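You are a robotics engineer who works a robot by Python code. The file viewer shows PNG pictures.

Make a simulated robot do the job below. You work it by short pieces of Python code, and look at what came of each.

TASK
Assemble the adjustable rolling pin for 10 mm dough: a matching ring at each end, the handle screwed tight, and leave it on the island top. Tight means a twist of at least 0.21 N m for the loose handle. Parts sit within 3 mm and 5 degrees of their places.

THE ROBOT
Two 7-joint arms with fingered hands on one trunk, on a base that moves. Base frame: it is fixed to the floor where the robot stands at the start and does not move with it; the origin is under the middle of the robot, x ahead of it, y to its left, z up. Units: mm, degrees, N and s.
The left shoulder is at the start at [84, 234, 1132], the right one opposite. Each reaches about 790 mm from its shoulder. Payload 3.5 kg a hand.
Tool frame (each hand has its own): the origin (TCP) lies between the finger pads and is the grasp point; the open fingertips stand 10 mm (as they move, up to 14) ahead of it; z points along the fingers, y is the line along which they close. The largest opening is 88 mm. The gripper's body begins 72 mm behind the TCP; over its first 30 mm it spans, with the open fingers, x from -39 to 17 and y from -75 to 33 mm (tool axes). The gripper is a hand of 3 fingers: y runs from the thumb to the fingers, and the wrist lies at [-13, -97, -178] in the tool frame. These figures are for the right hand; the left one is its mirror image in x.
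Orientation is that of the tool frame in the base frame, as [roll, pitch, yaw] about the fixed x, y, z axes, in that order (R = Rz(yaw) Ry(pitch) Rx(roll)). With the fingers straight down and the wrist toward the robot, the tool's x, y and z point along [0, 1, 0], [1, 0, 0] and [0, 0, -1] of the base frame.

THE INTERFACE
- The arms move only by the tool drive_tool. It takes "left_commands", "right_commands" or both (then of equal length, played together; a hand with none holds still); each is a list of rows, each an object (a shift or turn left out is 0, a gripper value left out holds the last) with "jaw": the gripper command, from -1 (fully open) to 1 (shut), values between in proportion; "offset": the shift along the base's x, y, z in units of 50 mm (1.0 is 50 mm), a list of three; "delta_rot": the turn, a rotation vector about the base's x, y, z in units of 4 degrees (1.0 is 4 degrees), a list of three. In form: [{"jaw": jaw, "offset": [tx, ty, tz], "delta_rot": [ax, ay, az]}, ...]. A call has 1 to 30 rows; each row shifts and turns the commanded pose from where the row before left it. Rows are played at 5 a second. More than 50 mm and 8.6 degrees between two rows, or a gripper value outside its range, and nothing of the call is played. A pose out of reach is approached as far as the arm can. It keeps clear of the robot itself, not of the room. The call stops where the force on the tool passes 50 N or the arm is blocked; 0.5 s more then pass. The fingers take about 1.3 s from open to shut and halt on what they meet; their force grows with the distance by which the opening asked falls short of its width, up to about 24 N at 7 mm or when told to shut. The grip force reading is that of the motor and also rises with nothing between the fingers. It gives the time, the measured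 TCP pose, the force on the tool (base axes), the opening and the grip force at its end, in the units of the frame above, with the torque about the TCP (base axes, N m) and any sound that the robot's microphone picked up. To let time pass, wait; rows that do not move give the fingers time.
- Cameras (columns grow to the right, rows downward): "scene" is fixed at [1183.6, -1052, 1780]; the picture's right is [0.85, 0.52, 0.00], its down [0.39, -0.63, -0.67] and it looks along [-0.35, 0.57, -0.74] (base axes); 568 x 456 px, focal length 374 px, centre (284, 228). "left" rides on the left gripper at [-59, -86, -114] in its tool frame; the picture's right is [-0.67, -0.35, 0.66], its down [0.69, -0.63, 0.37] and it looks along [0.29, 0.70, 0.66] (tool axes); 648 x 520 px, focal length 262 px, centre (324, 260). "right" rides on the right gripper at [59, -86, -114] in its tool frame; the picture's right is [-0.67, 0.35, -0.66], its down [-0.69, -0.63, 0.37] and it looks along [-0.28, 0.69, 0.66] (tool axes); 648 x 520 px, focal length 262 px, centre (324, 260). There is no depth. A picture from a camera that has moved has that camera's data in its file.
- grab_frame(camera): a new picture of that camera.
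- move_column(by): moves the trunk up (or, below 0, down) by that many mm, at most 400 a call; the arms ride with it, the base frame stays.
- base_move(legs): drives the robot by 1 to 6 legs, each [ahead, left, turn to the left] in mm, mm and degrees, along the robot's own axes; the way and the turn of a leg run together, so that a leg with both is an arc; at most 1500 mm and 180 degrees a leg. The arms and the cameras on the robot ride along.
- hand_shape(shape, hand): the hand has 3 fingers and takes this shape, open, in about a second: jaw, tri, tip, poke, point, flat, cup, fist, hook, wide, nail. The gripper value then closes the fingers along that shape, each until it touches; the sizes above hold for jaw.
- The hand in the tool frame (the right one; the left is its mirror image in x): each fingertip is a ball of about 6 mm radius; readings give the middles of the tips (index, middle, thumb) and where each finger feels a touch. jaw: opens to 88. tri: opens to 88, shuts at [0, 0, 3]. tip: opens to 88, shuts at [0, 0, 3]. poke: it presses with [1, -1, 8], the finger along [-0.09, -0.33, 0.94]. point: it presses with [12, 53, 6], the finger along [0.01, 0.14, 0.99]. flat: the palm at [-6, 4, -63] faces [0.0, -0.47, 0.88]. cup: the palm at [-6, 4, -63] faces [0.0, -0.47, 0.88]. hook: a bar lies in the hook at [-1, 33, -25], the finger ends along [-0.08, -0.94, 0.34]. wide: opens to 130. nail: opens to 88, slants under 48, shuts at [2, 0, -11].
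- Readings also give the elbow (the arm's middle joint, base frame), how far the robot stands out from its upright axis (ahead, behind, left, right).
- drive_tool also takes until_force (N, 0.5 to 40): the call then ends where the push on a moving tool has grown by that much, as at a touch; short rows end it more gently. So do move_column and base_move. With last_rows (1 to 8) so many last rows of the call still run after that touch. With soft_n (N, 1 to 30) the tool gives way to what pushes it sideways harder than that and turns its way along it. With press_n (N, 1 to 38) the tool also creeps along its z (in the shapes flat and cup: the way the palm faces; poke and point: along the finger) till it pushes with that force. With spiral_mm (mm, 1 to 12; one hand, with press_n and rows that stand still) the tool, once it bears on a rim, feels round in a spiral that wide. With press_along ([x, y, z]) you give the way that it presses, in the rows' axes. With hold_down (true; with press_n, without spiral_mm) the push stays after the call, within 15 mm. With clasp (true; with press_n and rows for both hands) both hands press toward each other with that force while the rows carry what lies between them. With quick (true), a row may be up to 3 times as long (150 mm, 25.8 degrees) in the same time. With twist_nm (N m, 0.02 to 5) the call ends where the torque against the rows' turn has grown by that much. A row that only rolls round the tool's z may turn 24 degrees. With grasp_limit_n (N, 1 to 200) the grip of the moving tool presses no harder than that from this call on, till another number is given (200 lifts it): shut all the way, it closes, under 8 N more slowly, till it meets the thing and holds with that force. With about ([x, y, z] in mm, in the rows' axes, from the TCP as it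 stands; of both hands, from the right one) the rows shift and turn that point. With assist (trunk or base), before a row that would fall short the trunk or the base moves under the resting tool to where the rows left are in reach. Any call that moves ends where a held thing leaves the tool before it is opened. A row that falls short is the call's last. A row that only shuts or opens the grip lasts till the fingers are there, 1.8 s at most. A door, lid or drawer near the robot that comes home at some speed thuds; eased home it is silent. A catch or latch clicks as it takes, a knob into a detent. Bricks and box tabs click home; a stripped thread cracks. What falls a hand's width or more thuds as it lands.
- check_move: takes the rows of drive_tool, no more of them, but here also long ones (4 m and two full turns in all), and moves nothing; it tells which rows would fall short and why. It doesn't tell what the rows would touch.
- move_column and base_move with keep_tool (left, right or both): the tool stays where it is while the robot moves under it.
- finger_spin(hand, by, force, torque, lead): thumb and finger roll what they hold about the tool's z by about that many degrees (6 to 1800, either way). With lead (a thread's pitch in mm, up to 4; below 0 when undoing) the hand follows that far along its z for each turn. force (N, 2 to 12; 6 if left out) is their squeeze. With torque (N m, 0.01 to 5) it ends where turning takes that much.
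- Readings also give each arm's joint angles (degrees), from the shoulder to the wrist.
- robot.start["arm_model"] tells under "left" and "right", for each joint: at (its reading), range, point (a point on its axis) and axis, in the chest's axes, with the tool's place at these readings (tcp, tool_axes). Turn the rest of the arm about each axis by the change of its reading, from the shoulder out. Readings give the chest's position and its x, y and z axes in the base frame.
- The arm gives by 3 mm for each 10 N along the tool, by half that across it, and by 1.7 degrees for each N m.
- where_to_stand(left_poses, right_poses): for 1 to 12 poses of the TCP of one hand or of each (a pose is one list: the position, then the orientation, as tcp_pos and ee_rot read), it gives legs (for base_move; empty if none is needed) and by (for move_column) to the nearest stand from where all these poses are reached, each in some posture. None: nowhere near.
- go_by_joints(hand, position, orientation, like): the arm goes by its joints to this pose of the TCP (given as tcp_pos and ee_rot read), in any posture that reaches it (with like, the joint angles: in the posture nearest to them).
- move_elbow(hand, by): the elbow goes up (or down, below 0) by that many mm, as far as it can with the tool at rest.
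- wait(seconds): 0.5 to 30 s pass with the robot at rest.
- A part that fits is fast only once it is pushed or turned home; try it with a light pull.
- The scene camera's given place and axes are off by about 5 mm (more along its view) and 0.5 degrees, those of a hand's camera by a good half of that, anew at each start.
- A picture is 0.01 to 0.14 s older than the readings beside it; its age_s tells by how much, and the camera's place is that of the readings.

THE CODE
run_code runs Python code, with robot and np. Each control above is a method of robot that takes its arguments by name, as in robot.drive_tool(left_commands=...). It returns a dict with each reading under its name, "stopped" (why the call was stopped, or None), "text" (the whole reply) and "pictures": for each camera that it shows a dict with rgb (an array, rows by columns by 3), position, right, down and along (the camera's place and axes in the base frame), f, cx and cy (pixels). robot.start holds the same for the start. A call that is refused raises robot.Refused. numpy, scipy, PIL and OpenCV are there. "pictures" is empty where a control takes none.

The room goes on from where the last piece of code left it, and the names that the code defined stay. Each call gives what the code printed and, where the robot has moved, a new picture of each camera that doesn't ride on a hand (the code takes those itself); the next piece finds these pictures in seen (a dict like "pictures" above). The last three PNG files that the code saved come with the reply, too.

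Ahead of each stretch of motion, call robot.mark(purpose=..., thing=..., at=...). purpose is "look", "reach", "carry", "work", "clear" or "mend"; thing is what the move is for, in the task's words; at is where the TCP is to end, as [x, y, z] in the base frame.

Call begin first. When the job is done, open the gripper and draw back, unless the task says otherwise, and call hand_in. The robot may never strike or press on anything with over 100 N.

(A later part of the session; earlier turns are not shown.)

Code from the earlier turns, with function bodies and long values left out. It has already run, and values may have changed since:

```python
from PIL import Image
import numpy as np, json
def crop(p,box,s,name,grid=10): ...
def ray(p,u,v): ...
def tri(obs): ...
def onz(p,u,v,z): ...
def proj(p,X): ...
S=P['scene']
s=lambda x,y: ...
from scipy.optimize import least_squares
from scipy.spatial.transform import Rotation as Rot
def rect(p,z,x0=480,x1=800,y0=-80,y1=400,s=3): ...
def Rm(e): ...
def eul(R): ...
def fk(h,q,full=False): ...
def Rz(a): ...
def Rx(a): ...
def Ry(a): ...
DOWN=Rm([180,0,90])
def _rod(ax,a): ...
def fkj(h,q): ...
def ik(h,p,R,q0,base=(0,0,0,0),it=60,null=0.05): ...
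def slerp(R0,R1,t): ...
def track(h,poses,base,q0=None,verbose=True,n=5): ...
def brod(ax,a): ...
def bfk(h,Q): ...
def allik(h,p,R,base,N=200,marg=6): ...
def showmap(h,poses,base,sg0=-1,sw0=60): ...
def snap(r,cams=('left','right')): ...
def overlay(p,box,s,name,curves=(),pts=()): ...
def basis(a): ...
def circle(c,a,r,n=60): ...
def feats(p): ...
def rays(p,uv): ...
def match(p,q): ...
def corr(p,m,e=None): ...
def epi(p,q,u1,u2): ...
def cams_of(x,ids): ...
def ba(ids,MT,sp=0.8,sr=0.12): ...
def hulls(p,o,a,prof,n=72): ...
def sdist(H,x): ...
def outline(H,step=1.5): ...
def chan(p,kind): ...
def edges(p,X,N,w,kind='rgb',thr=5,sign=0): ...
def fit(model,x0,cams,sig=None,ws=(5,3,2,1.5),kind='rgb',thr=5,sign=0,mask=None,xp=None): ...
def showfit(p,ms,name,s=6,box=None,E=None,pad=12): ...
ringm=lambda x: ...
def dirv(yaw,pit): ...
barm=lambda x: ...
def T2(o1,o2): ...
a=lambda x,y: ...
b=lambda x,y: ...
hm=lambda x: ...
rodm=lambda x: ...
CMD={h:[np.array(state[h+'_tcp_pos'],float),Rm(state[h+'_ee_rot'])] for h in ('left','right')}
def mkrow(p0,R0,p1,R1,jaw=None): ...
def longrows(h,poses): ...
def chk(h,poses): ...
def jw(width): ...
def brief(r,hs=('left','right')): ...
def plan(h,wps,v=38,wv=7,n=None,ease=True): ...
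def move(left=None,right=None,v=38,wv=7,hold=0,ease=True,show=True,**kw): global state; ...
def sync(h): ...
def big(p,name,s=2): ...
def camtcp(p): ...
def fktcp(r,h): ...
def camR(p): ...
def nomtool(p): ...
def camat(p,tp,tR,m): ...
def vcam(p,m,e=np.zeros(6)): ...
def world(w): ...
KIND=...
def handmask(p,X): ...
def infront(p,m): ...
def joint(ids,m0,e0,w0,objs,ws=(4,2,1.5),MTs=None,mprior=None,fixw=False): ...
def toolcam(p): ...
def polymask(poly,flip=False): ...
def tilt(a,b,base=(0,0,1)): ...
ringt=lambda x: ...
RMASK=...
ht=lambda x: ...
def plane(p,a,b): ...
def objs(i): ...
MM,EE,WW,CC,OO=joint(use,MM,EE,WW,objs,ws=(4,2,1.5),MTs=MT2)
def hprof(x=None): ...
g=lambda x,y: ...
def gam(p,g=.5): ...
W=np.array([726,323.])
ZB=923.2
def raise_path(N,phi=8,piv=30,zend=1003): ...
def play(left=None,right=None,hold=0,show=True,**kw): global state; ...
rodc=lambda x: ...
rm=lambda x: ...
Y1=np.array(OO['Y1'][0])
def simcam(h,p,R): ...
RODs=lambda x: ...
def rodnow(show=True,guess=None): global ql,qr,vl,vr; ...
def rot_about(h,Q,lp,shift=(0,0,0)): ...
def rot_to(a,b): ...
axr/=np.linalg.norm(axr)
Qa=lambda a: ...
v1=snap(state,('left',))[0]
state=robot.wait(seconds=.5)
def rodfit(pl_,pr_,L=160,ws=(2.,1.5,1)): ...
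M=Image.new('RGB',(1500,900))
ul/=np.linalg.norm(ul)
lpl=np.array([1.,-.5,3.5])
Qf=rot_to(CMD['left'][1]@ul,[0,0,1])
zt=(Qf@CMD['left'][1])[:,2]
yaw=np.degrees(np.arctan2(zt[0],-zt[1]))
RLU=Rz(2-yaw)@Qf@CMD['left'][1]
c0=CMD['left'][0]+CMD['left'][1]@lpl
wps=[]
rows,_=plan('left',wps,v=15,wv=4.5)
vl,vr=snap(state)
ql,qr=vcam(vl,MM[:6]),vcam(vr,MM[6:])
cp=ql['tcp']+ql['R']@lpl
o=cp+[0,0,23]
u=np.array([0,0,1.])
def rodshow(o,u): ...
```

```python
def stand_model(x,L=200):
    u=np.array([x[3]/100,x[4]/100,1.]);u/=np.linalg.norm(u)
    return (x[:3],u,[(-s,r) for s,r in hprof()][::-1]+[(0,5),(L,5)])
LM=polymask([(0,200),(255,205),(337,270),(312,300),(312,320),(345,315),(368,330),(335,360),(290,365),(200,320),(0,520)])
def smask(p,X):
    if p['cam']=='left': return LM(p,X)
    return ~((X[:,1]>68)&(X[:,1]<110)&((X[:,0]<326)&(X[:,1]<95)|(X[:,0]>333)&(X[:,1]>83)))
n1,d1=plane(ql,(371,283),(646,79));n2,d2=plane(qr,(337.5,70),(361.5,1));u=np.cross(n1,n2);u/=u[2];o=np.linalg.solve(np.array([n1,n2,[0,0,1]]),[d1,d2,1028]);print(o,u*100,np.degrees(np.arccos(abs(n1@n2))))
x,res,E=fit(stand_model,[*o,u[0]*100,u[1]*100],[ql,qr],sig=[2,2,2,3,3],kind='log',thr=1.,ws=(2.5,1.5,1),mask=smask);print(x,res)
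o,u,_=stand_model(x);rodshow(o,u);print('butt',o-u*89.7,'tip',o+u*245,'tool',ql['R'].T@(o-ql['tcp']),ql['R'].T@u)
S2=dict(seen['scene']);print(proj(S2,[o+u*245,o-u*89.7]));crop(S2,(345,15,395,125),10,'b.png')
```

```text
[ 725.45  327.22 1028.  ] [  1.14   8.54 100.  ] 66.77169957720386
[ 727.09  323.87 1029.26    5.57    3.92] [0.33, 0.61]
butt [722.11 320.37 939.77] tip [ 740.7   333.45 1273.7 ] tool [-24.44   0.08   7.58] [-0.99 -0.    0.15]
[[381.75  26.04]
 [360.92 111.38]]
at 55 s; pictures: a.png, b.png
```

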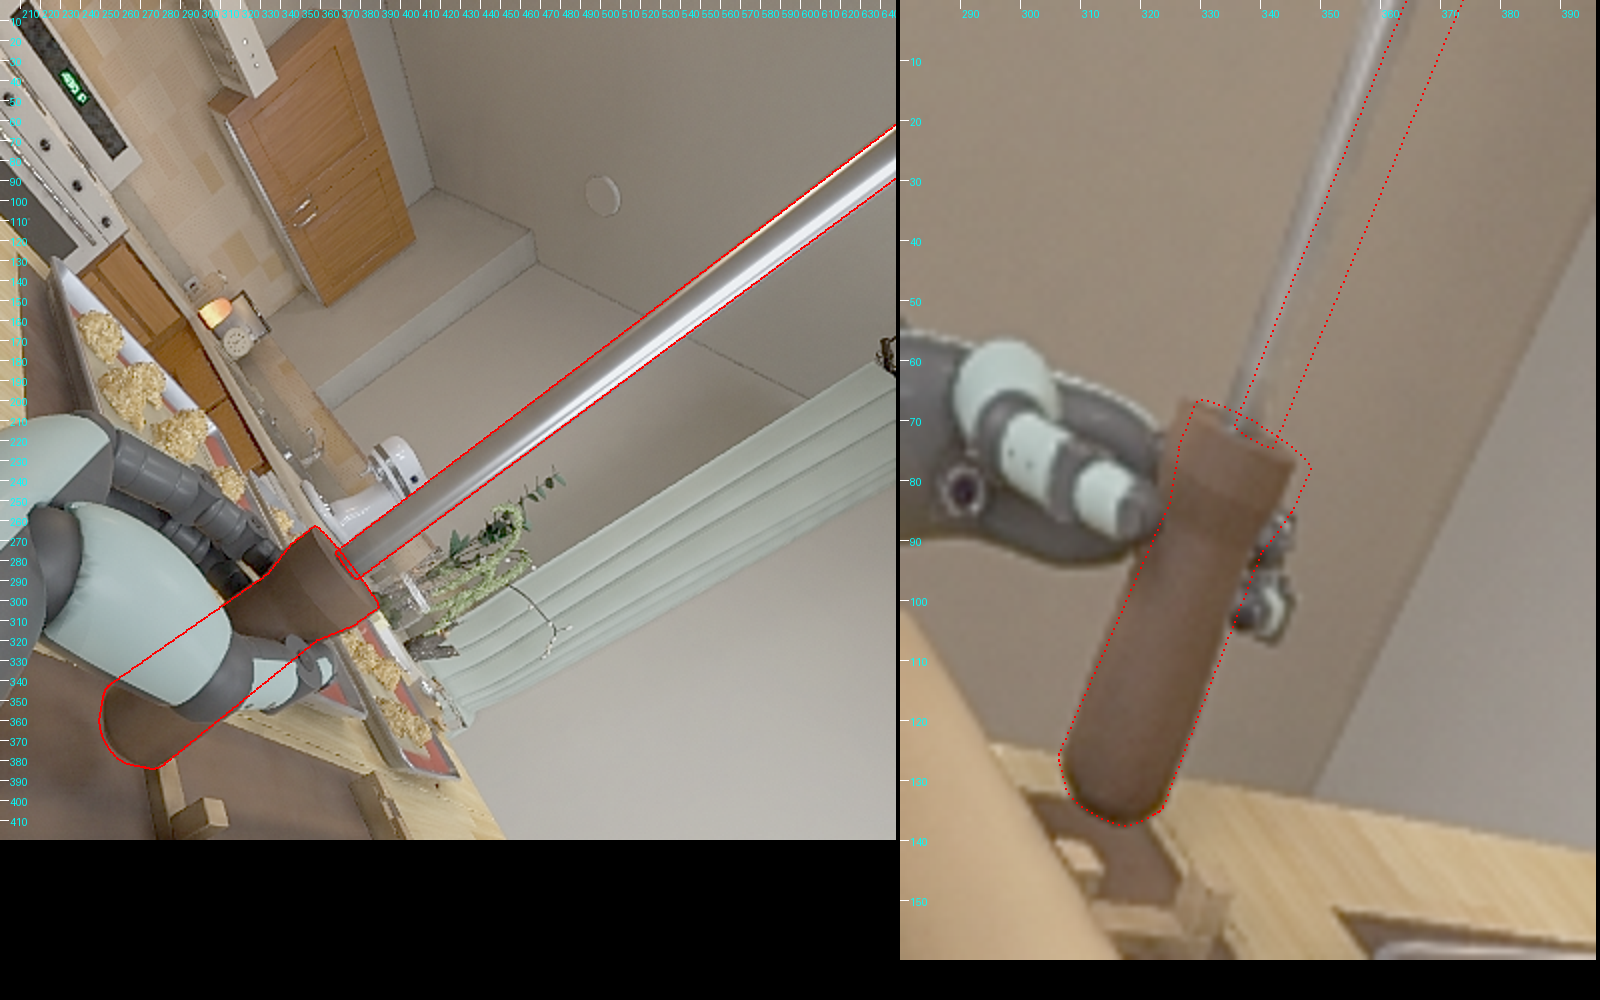

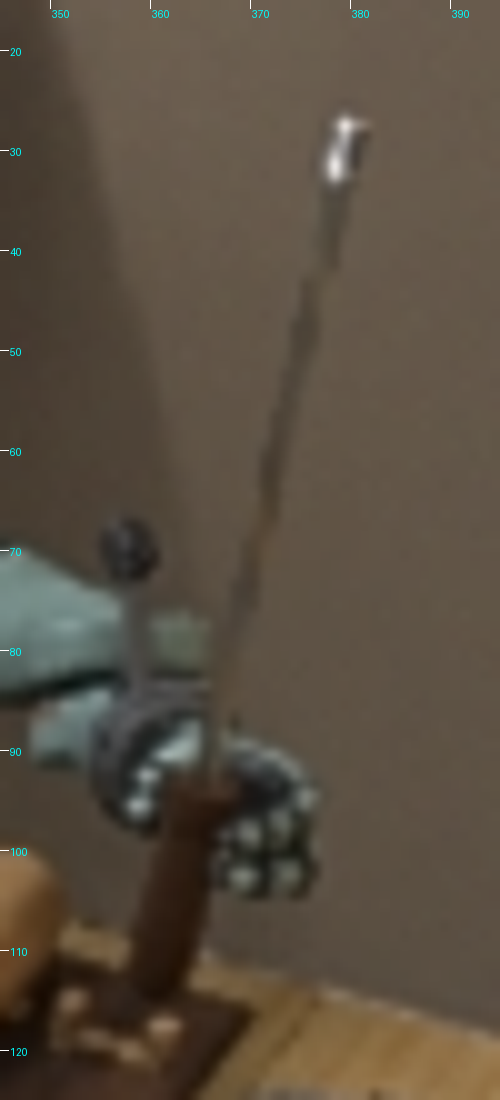

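```python
def shiftcam(q,e):
    Q=Rot.from_rotvec(np.radians(e[3:])).as_matrix();r=dict(q);r.update(position=q['position']+e[:3],right=Q@q['right'],down=Q@q['down'],along=Q@q['along'])
    if 'tcp' in q: r.update(tcp=r['position']+Q@(q['tcp']-q['position']),R=Q@q['R'])
    return r
def register(q,names,sig=(.8,.12),mask=handmask,ws=(3,1.5,1.2)):
    e=np.zeros(6)
    for w in ws:
        c=shiftcam(q,e);E={}
        for nm in names:
            if not infront(c,OO[nm]): continue
            X,N=outline(hulls(c,*OO[nm]),2);k=mask(c,X) if mask else np.ones(len(X),bool)
            ed=edges(c,X[k],N[k],w,KIND[nm][0],KIND[nm][2],KIND[nm][1])
            if len(ed)>5:E[nm]=ed
        def f(e):
            c=shiftcam(q,e);d=np.concatenate([sdist(hulls(c,*OO[nm]),ed) for nm,ed in E.items()])/(.2*w)
            return np.r_[np.sign(d)*np.sqrt(np.log1p(d**2))*.5,e/np.repeat(sig,3)]
        e=least_squares(f,e,max_nfev=20).x
    c=shiftcam(q,e);print('registered',e,{nm:round(float(np.median(np.abs(sdist(hulls(c,*OO[nm]),ed)))),2) for nm,ed in E.items()});return c
def fit2(model,x0,cams,sig,ws=(2.5,1.5,1),kind='log',thr=1.,mask=None,wts=None,sign=0,bsig=1.):
    n=len(x0);x=np.r_[x0,np.zeros(len(cams))].astype(float);xp=x.copy();sg=np.r_[sig,[bsig]*len(cams)]
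    for w in ws:
        E=[]
        for p in cams:
            X,N=outline(hulls(p,*model(x[:n])))
            if mask is not None: k=mask(p,X);X=X[k];N=N[k]
            E.append(edges(p,X,N,w,kind,thr,sign))
        def f(x):
            m=model(x[:n]);o=[]
            for k,(p,e) in enumerate(zip(cams,E)):
                if len(e):
                    d=(sdist(hulls(p,*m),e)-x[n+k])/(.25*w);o.append(np.sign(d)*np.sqrt(np.log1p(d**2))*(wts[k] if wts else 1)*np.sqrt(40/max(len(e),40)))
            return np.concatenate(o+[(x-xp)/sg])
        x=least_squares(f,x,max_nfev=25).x
    print('bias',x[n:],'res',[round(float(np.median(np.abs(sdist(hulls(p,*model(x[:n])),e)-x[n+k]))),2) for k,(p,e) in enumerate(zip(cams,E))],[len(e) for e in E])
    return x[:n],E
SC={k:S[k] for k in S if not k.startswith('ch_') and k not in('id','cam')};U_=camR(SC);SC.update(right=U_[:,0],down=U_[:,1],along=U_[:,2])
SC=register(SC,['Y1','Y2','B1','B2','BAR'],sig=(4,.4),mask=None,ws=(4,2,1.2,1))
def scenecam(p):
    q={k:v for k,v in SC.items() if not k.startswith('ch_')};q['rgb']=p['rgb'];q['cam']='scene';return q
qr=register(qr,['Y1','Y2','B1','B2','BAR'])
n2,d2=plane(qr,(337.5,70),(361.5,1));u=np.cross(n1,n2);u/=u[2];o=np.linalg.solve(np.array([n1,n2,[0,0,1]]),[d1,d2,1028.5]);print(o,u*100)
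x,E=fit2(stand_model,[*o,u[0]*100,u[1]*100],[ql,qr],sig=[3,3,2,5,5],mask=smask,wts=[.6,1]);print(x)
o,u,_=stand_model(x);rodshow(o,u);print('butt',o-u*89.7,'tip',o+u*245,'tool',ql['R'].T@(o-ql['tcp']),ql['R'].T@u)
showfit(scenecam(seen['scene']),[stand_model(x,245)],'b.png',s=10)
```

```text
registered [ 1.   -2.52 -0.01  0.35 -0.18  0.2 ] {'Y1': 0.33, 'Y2': 0.29, 'B1': 0.16, 'B2': 0.13, 'BAR': 0.12}
registered [-0.79 -0.04  0.27  0.05 -0.04 -0.14] {'Y1': 0.23, 'Y2': 0.18, 'B1': 0.2, 'B2': 0.19, 'BAR': 0.13}
[ 725.75  326.86 1028.5 ] [  1.15   8.53 100.  ]
bias [-0.69 -0.35] res [0.18, 0.5] [612, 155]
[ 725.59  326.36 1029.33    2.77    7.48]
butt [723.12 319.67 939.91] tip [ 732.36  344.62 1273.55] tool [-24.9   -1.36   5.1 ] [-0.99 -0.03  0.12]
at 55 s; pictures: a.png, b.png
```

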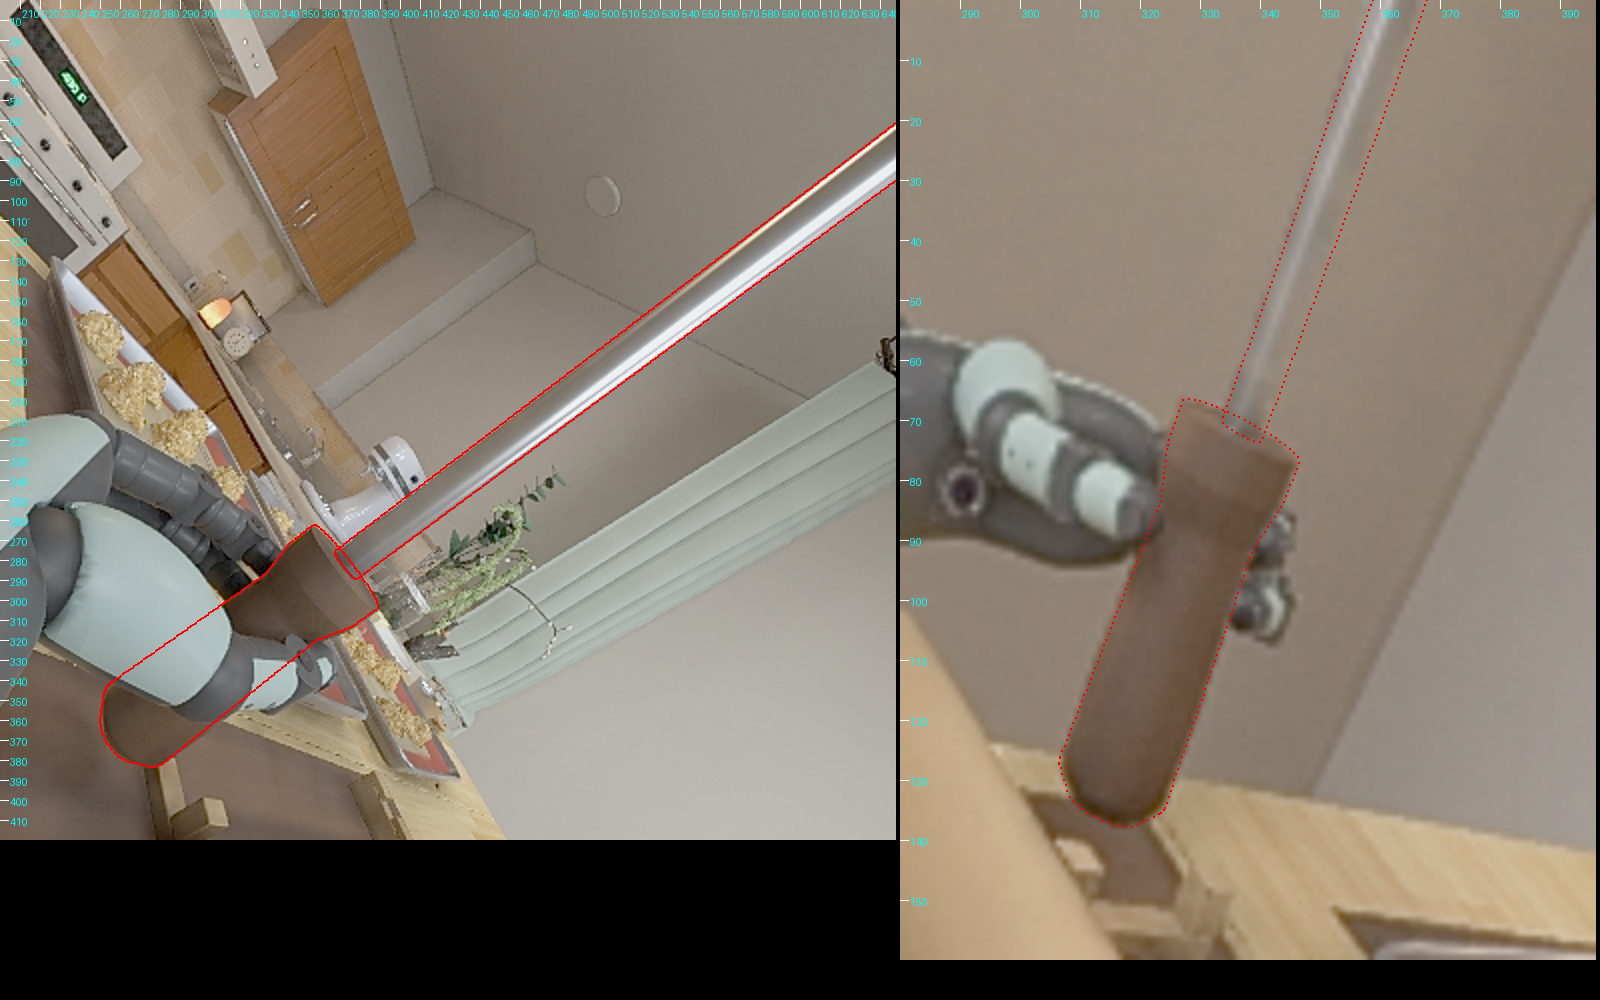

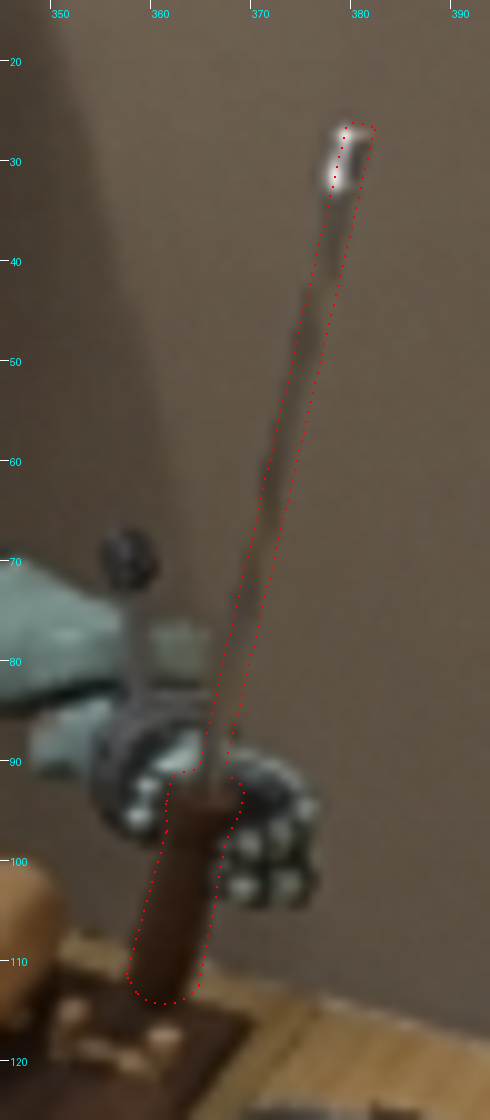

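```python
CMD['left']=[ql['tcp'].copy(),ql['R'].copy()]
u=np.array([.02,.074,1.]);Q=rot_to(u,[0,0,1]);pin=o-u/np.linalg.norm(u)*25
lpl=ql['R'].T@(pin-ql['tcp']);print(lpl,pin)
tg=rot_about('left',Q,lpl,np.r_[W-pin[:2],-12])
move(left=[tg],v=5,wv=2,hold=1)
move(left=[(CMD['left'][0]+[0,0,-9],CMD['left'][1])],v=1,ease=False,until_force=3)
vl,vr=snap(state);ql,qr=vcam(vl,MM[:6]),register(vcam(vr,MM[6:]),['Y1','Y2','B1','B2','BAR'])
def smask(p,X):
    if p['cam']=='left': return LM(p,X)
    return ~((X[:,1]>78)&(X[:,1]<120)&((X[:,0]<324)&(X[:,1]<105)|(X[:,0]>330)&(X[:,1]>93)))
x,E=fit2(stand_model,[*W,ZB+89.7,0,0],[ql,qr],sig=[3,3,2,5,5],mask=smask,wts=[.6,1],ws=(6,4,2.5,1.5));print(x)
o,u,_=stand_model(x);rodshow(o,u);print('butt',o-u*89.7,'tip',o+u*245,'tool',ql['R'].T@(o-ql['tcp']),ql['R'].T@u)
showfit(scenecam(robot.grab_frame(camera='scene')['pictures']['scene']),[stand_model(x,245)],'b.png',s=10)
```

```text
[-0.09 -0.4   2.14] [ 725.1   324.51 1004.4 ]
t 55.9 stopped: None
  left p [724.9, 325.0, 991.6] rot [-21.1, 82.7, -109.4] F [0.6, 0.0, -1.6] T [0.0, 0.01, 0.02] w 21.5 gf 13.3 
    q [16.3, 18.7, -19.0, 80.3, 132.7, -37.2, 5.3] cmd [726.33 325.13 992.04] tips [[-6.4, 16.1, 3.8], [9.1, 16.9, 2.9], [-0.6, -19.5, 3.5]]
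  >> left_touch: [[-4.7, 13.2, 3.9], [9.0, 14.0, 3.3], [-0.4, -16.3, 2.6]] | left joints allow a turn about the tool's z of: [60.0, -140.0]
t 57.6 stopped: stopped in row 6 (left hand): the force on the tool changed by as much as was asked; the commanded pose now lies on the row's line, as far along as the tool got
  left p [726.0, 323.4, 988.1] rot [-21.1, 82.7, -109.4] F [1.0, 0.8, -0.7] T [0.02, -0.01, 0.0] w 21.5 gf 13.4 
    q [16.4, 18.2, -18.7, 79.5, 132.9, -37.7, 4.8] cmd [726.  323.4 988.1] tips [[-6.4, 16.1, 3.8], [9.1, 16.9, 2.9], [-0.6, -19.5, 3.5]]
  >> left_touch: [[-5.3, 12.9, 4.4], [8.3, 13.8, 3.1], [-1.0, -15.0, 2.4]] | left joints allow a turn about the tool's z of: [60.0, -140.0] | stopped in row 6 (left hand): the force on the tool changed by as much as was asked; the commanded pose now lies on the row's line, as far along as the tool got
registered [-0.8  -0.08  0.3   0.06 -0.03 -0.14] {'Y1': 0.25, 'Y2': 0.17, 'B1': 0.25, 'B2': 0.18, 'BAR': 0.12}
bias [-0.81  0.1 ] res [0.37, 0.2] [600, 168]
[ 725.39  323.08 1013.06   -0.96   -0.69]
butt [726.25 323.69 923.37] tip [ 723.04  321.39 1258.04] tool [-24.24  -2.43   4.39] [-0.99 -0.05  0.12]
at 58 s; pictures: scene, a.png, b.png
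```

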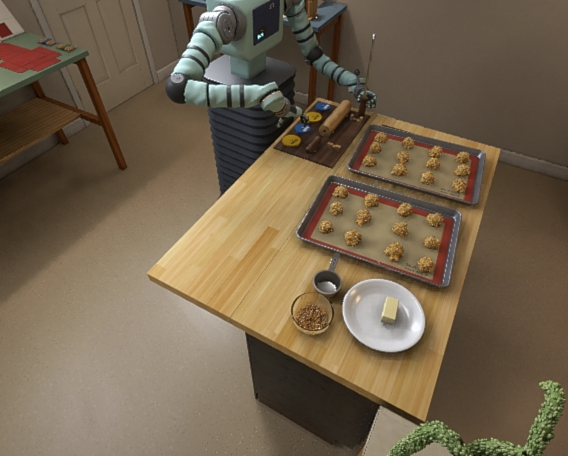

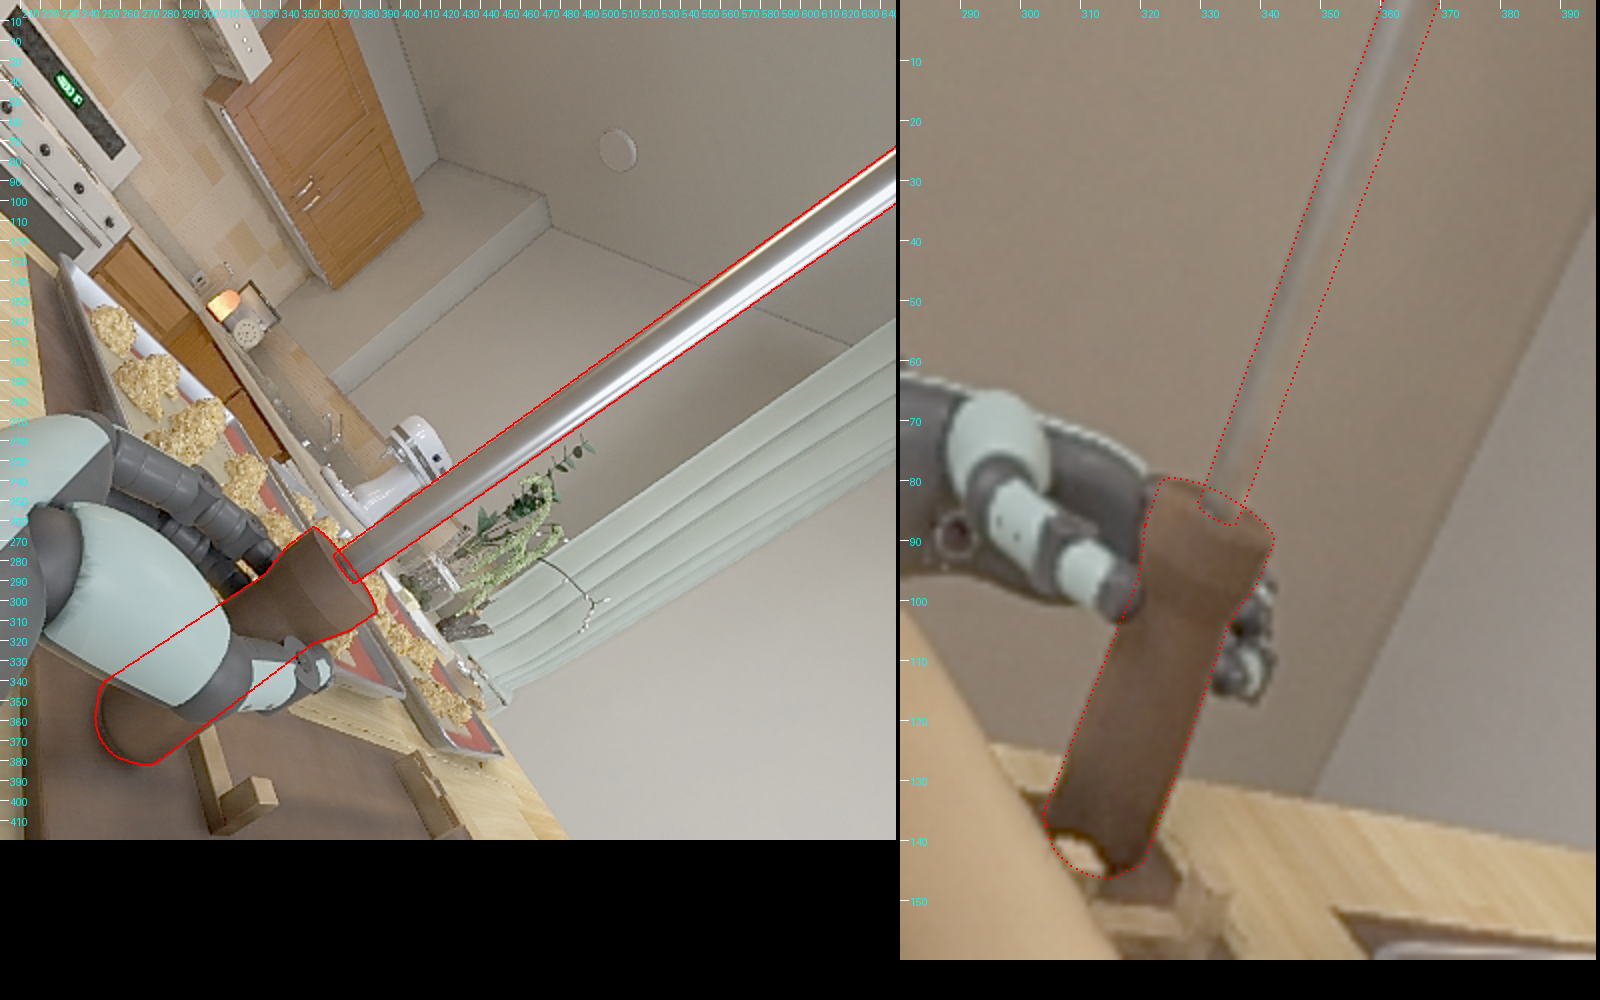

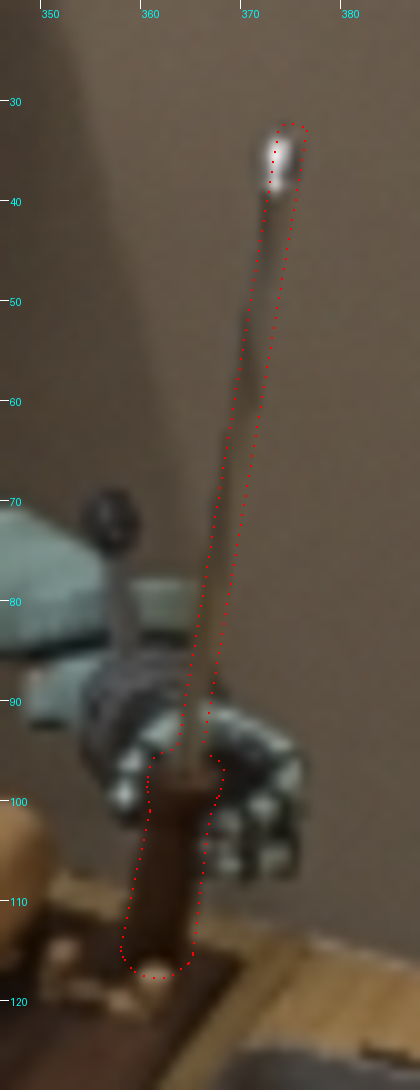

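```python
CMD['left']=[ql['tcp'].copy(),ql['R'].copy()];CMD['right']=[qr['tcp'].copy(),qr['R'].copy()]
x,res,E=fit(lambda x:([x[0],x[1],Y1[2]],[0,0,1],[(-3.5,35),(3.5,35)]),Y1[:2],[qr],kind='yel',sign=-1,mask=handmask,ws=(2,1.2));print(x,res)
RY1=Rz(45)@Rx(24)@DOWN;cY=np.r_[x,Y1[2]];GR=cY-RY1@[-1.5,-.3,3]
robot.mark(purpose='reach',thing='first 10 mm ring',at=GR.tolist())
move(left=[(CMD['left'][0]+[0,0,-1.3],CMD['left'][1])],right=[(GR+[0,0,25],RY1,jw(83)),(GR,RY1,jw(82))],v=16,hold=2)
vr=snap(state,('right',))[0]
x,res,E=fit(ringt,[-1.5,0,3,0,-24],[toolcam(vr)],sig=[5,5,5,.2,.2],kind='yel',sign=-1,thr=3,mask=RMASK);print('ring in tool',x,res)
showfit(toolcam(vr),[ringt(x)],'a.png',E=E[0],s=6,pad=30)
```

```text
[573.12   2.12] [0.13]
t 59.6 stopped: None
  left p [726.2, 324.6, 986.6] rot [-19.9, 82.8, -108.3] F [0.8, 0.4, 2.7] T [-0.03, 0.0, 0.0] w 21.7 gf 12.5 
    q [16.5, 17.9, -18.5, 79.0, 133.1, -38.1, 4.5] cmd [726.68 324.6  987.09] tips [[-4.2, 16.3, 3.1], [8.4, 16.7, 3.2], [-2.4, -20.2, 3.5]]
  right p [571.4, 3.1, 939.5] rot [-179.9, -24.1, 135.2] F [0.1, -0.6, 0.5] T [0.0, 0.02, 0.0] w 77.2 gf 0.1 
    q [12.6, 65.9, -27.3, 107.5, 115.1, -63.4, -3.2] cmd [573.22   2.44 938.32] tips [[5.5, 46.3, 2.7], [-8.6, 46.8, 2.8], [0.3, -48.1, 1.7]]
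  >> left_mean force: [0.2, 0.15, 2.77] | left_touch: [[-4.9, 13.6, 3.8], [8.9, 13.4, 2.9], [-1.6, -16.1, 3.2]] | right_mean force: [-0.21, -0.44, -0.02] | left joints allow a turn about the tool's z of: [60.0, -140.0] | right joints allow a turn about the tool's z of: [110.0, -80.0]
ring in tool [ -2.7    0.11   2.14  -0.   -24.01] [0.09]
at 60 s; pictures: scene, a.png
```

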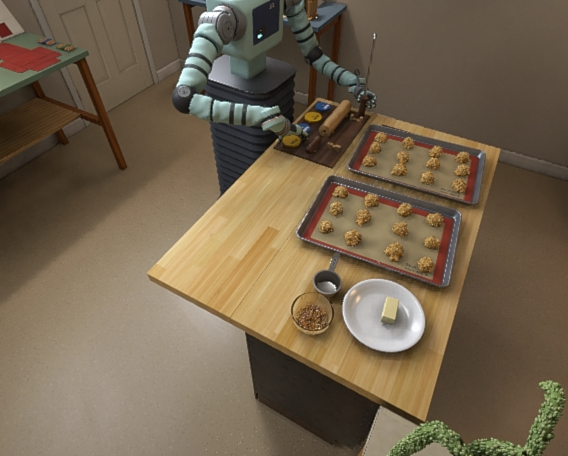

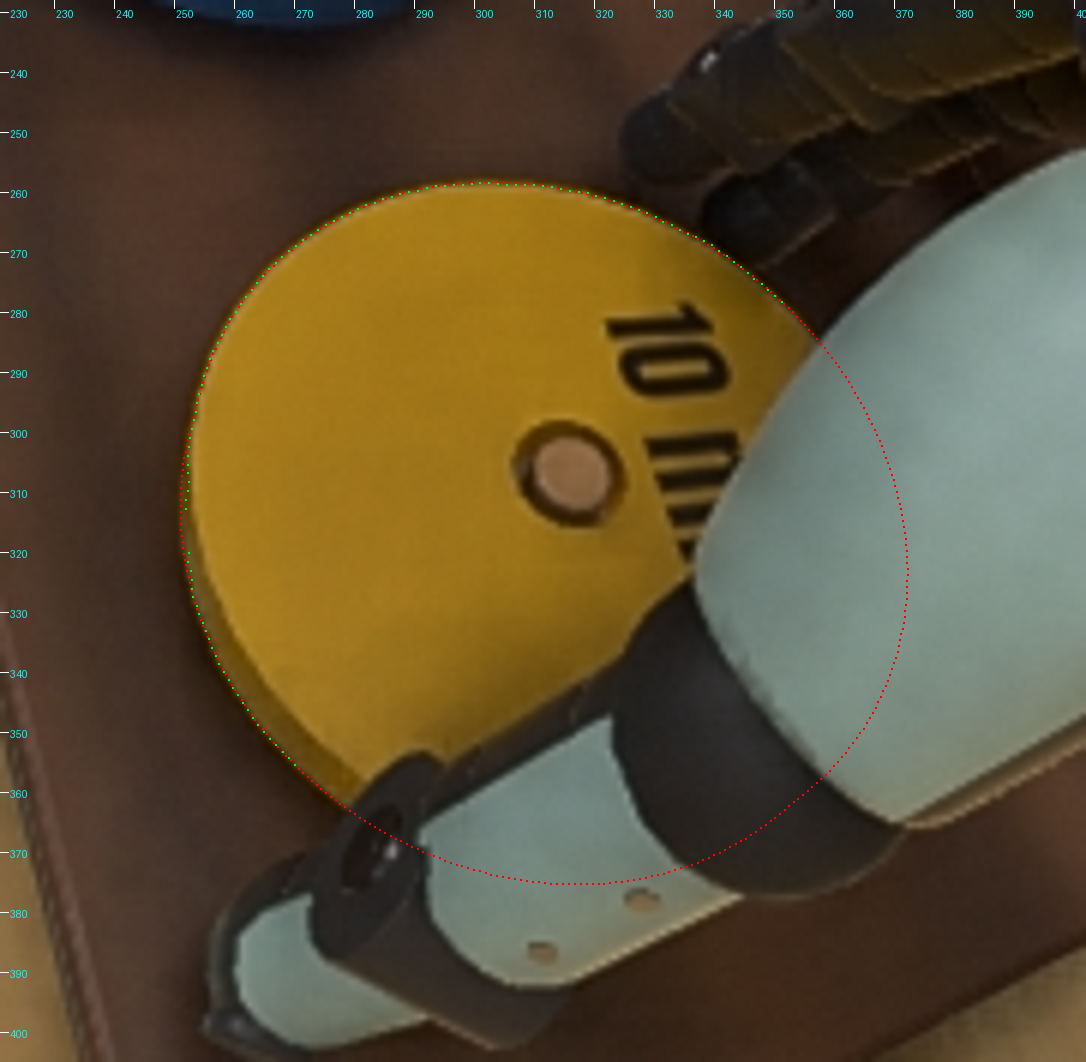

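```python
move(right=[(CMD['right'][0]+RY1@[-1,0,-.9],RY1,jw(55))],hold=2,grasp_limit_n=8)
robot.mark(purpose='carry',thing='first 10 mm ring',at=[726,323,1030])
move(right=[(CMD['right'][0]+[0,0,30],RY1)],v=8)
vr=snap(state,('right',))[0]
def ringfit(v,x0,mask=RMASK):
    x,res,E=fit(ringt,x0,[toolcam(v)],sig=[5,5,5,8,8],kind='yel',sign=-1,thr=3,mask=mask);print('ring in tool',x,res)
    showfit(toolcam(v),[ringt(x),(x[:3]-tilt(x[3],x[4])*3.5,tilt(x[3],x[4]),[(0,5.7),(.01,5.7)])],'a.png',E=E[0],s=6,pad=30);return x
RX=ringfit(vr,[-1.7,0,3,0,-24])
```

```text
t 60.6 stopped: None
  right p [573.3, 1.5, 938.5] rot [-179.9, -24.1, 135.2] F [0.2, -0.7, -0.7] T [0.0, 0.01, 0.0] w 64.0 gf 8.2 
    q [12.8, 66.0, -27.2, 107.2, 115.5, -63.6, -3.3] cmd [574.13   1.53 938.74] tips [[5.0, 37.3, 2.6], [-10.1, 38.1, 2.9], [0.1, -38.0, 2.8]]
  >> left_mean force: [0.06, 0.4, 4.13] | left_touch: [[-3.7, 13.2, 3.6], [8.2, 13.5, 2.9], [-0.6, -16.0, 3.2]] | right_mean force: [0.08, -0.1, 0.11] | right_touch: [[3.3, 33.6, 2.6], [-9.5, 32.7, 3.5], [0.3, -33.7, 2.5]] | right joints allow a turn about the tool's z of: [110.0, -80.0]
t 62.1 stopped: None
  right p [573.3, 3.4, 968.7] rot [-179.9, -24.1, 135.2] F [-0.4, -0.8, -0.3] T [0.02, 0.01, 0.0] w 63.9 gf 7.9 
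    q [14.1, 69.4, -25.9, 110.3, 118.0, -64.5, 0.0] cmd [574.13   1.53 968.74] tips [[5.0, 37.3, 2.6], [-10.1, 38.1, 2.9], [0.1, -38.0, 2.8]]
  >> left_touch: [[-3.7, 13.2, 3.7], [7.8, 13.6, 3.6], [-1.6, -16.7, 3.3]] | right_touch: [[3.2, 33.6, 2.6], [-9.4, 32.7, 3.3], [-0.8, -33.3, 1.8]] | right joints allow a turn about the tool's z of: [110.0, -70.0]
ring in tool [ -2.48  -0.27   2.32   0.33 -22.3 ] [0.08]
at 62 s; pictures: scene, a.png
```

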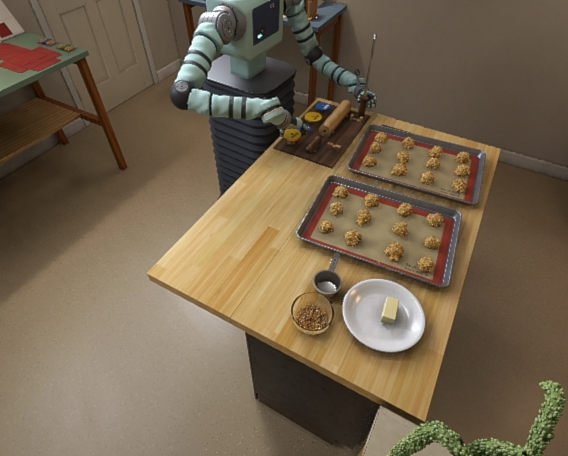

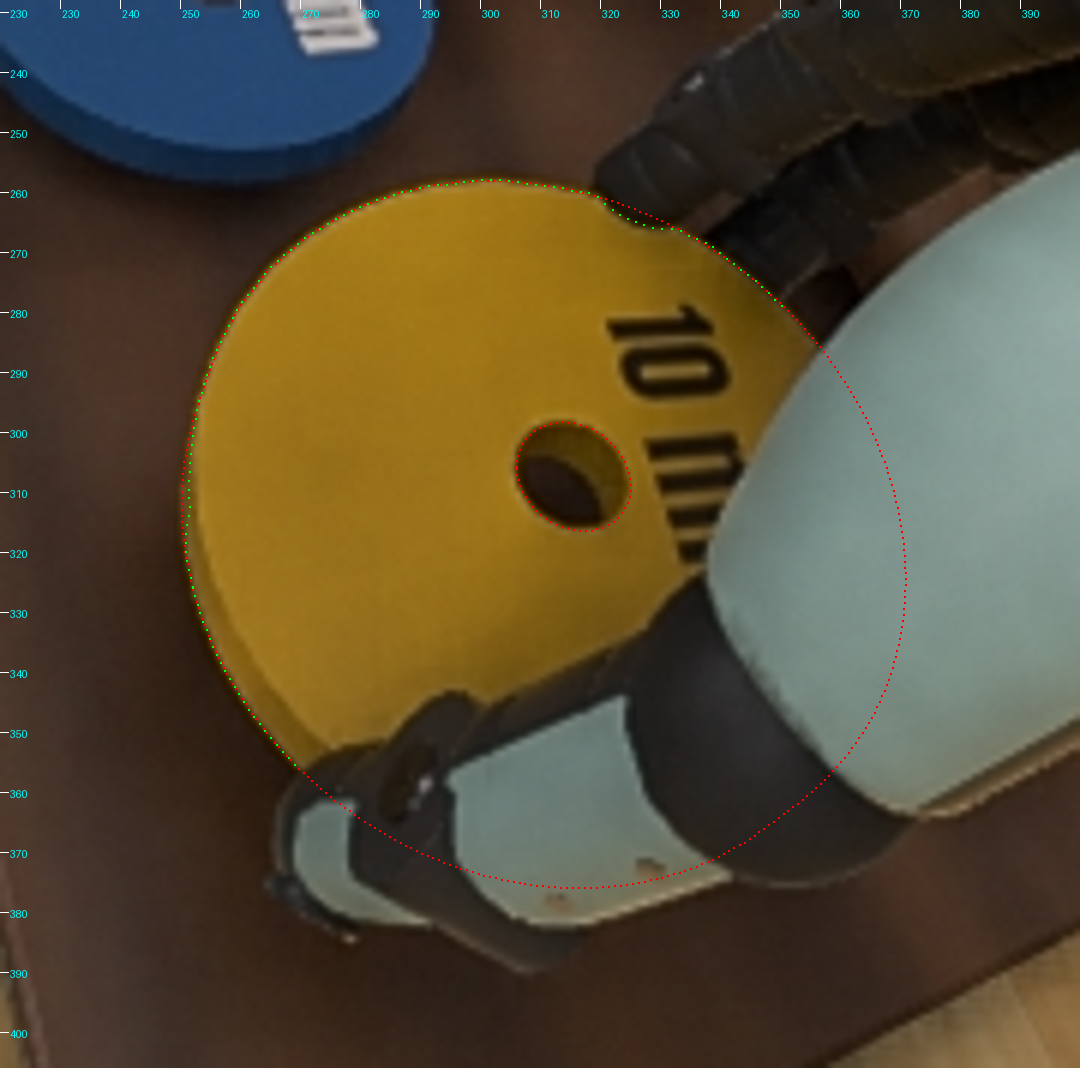

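```python
TIP=np.array([722.5,321.3,1258.])
def ring_pose(c,yaw,rx,extra=0):
    n=tilt(rx[3],rx[4]);R0=Rz(yaw)@Rx(-rx[4])@DOWN;R=rot_to(R0@n,[0,0,-1])@R0
    R=R@Ry(-extra)
    return (np.array(c,float)-R@rx[:3],R)
YW=25;xh=Rz(YW)@[0,1,0];yh=Rz(YW)@[1,0,0]
for d,h in ((110,10),(60,14),(45,14),(40,12)):
    p,R=ring_pose(TIP-xh*d+[0,0,h],YW,RX);print(d,h,proj(simcam('right',p,R),[TIP,TIP-[0,0,100],TIP-[0,0,245]]).round().tolist())
print(ring_pose(TIP,YW,RX,4)[1].T@[0,0,1])
wps=[ring_pose([610,70,1100],38,RX),ring_pose(TIP-xh*110-yh*25+[0,0,12],YW,RX)]
print(robot.check_move(right_commands=longrows('right',wps+[ring_pose(TIP+[0,0,12],YW,RX),ring_pose([*W,1030],YW,RX,5)]))['text'])
move(right=wps,v=36,hold=1)
vl,vr=snap(state);big(gam(vr,.8),'a.png')
```

```text
110 10 [[149.0, 227.0], [162.0, 307.0], [172.0, 361.0]]
60 14 [[221.0, 272.0], [212.0, 337.0], [206.0, 382.0]]
45 14 [[242.0, 284.0], [227.0, 345.0], [216.0, 388.0]]
40 12 [[250.0, 287.0], [232.0, 347.0], [220.0, 389.0]]
[ 0.31  0.01 -0.95]
every row is in reach
right fingertips at the last pose, as now bent (base frame): [[758.0, 346.0, 1032.0], [764.0, 333.0, 1027.0], [691.0, 309.0, 1030.0]]
t 65.8 stopped: None
  right p [745.0, 212.3, 1271.9] rot [179.7, -22.4, 115.2] F [0.0, 0.0, -0.5] T [-0.04, -0.03, 0.02] w 63.1 gf 8.2 
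    q [84.4, 48.1, -46.6, 89.0, 112.4, -86.0, 65.8] cmd [ 745.96  212.43 1273.09] tips [[3.7, 37.5, 2.2], [-8.5, 37.1, 3.0], [0.0, -39.2, 2.8]]
  >> left_touch: [[-6.0, 13.0, 4.1], [9.1, 13.2, 2.6], [-1.5, -15.8, 2.9]] | right_touch: [[2.9, 34.1, 3.5], [-9.5, 33.4, 3.0], [-1.0, -35.6, 1.8]] | right joints allow a turn about the tool's z of: [100.0, -90.0]
at 66 s; pictures: scene, a.png
```

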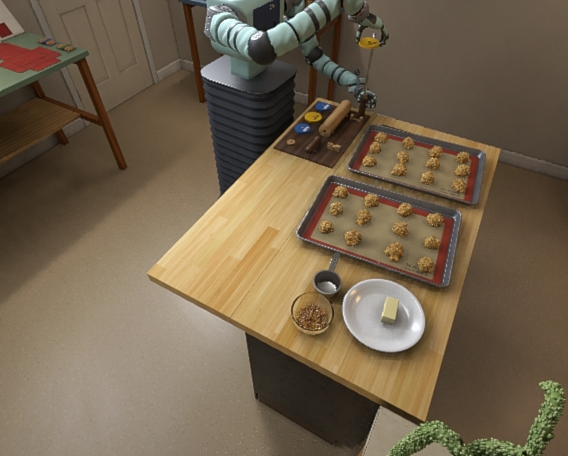

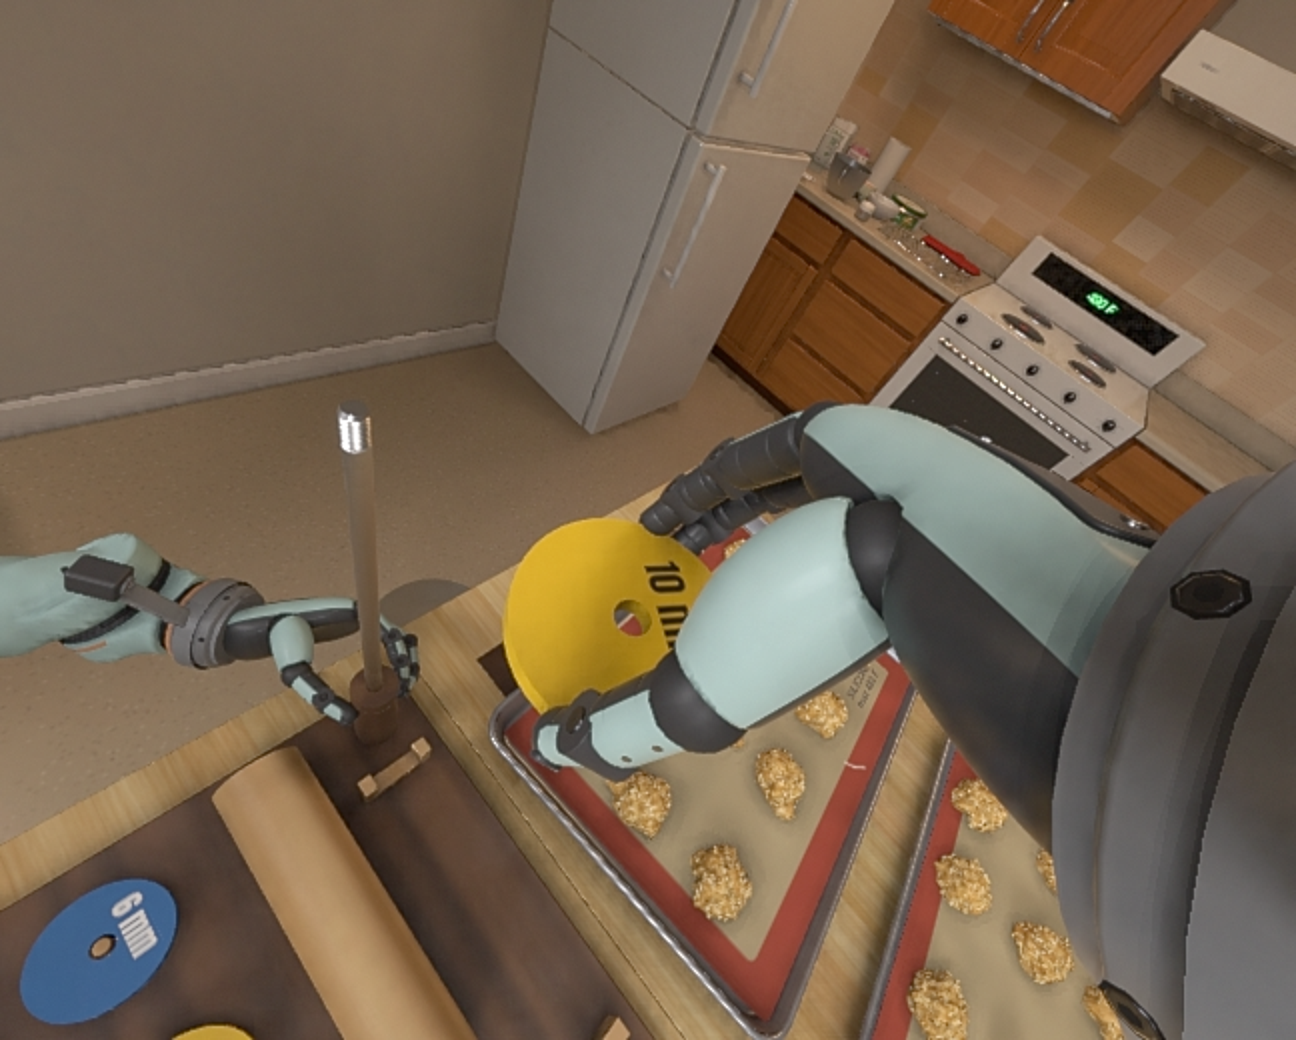

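```python
def ring_pose(c,yaw,rx,extra=0):
    n=tilt(rx[3],rx[4]);R0=Rz(yaw)@Rx(-rx[4])@DOWN;R=rot_to(R0@n,[0,0,-1])@R0
    R=R@Ry(extra)
    return (np.array(c,float)-R@rx[:3],R)
qa=register(vcam(vr,MM[6:]),['B2','BAR']);ql=vcam(vl,MM[:6])
crop(qa,(160,192,196,236),22,'b.png',grid=5)
RX=ringfit(vr,RX)
def smask(p,X): return LM(p,X) if p['cam']=='left' else (X[:,1]<300)
x,E=fit2(lambda x:stand_model(x,245),[725.4,323.1,1013,-1,-.7],[ql,qa],sig=[1,1,.5,3,3],mask=smask,wts=[.6,1],ws=(4,2.5,1.5,1));print(x)
o,u,_=stand_model(x);print('tip',o+u*245)
showfit(gam(qa,.8),[stand_model(x,245)],'c.png',s=7,E=E[1])
```

```text
registered [ 0.43  0.06 -0.12  0.05  0.03 -0.12] {'B2': 0.18, 'BAR': 0.07}
ring in tool [ -3.45  -0.63   2.49   0.59 -20.19] [0.13]
bias [-0.9  -0.39] res [0.22, 0.22] [598, 136]
[ 724.77  323.88 1012.69   -1.09   -0.  ]
tip [ 722.09  323.87 1257.68]
at 66 s; pictures: b.png, a.png, c.png
```

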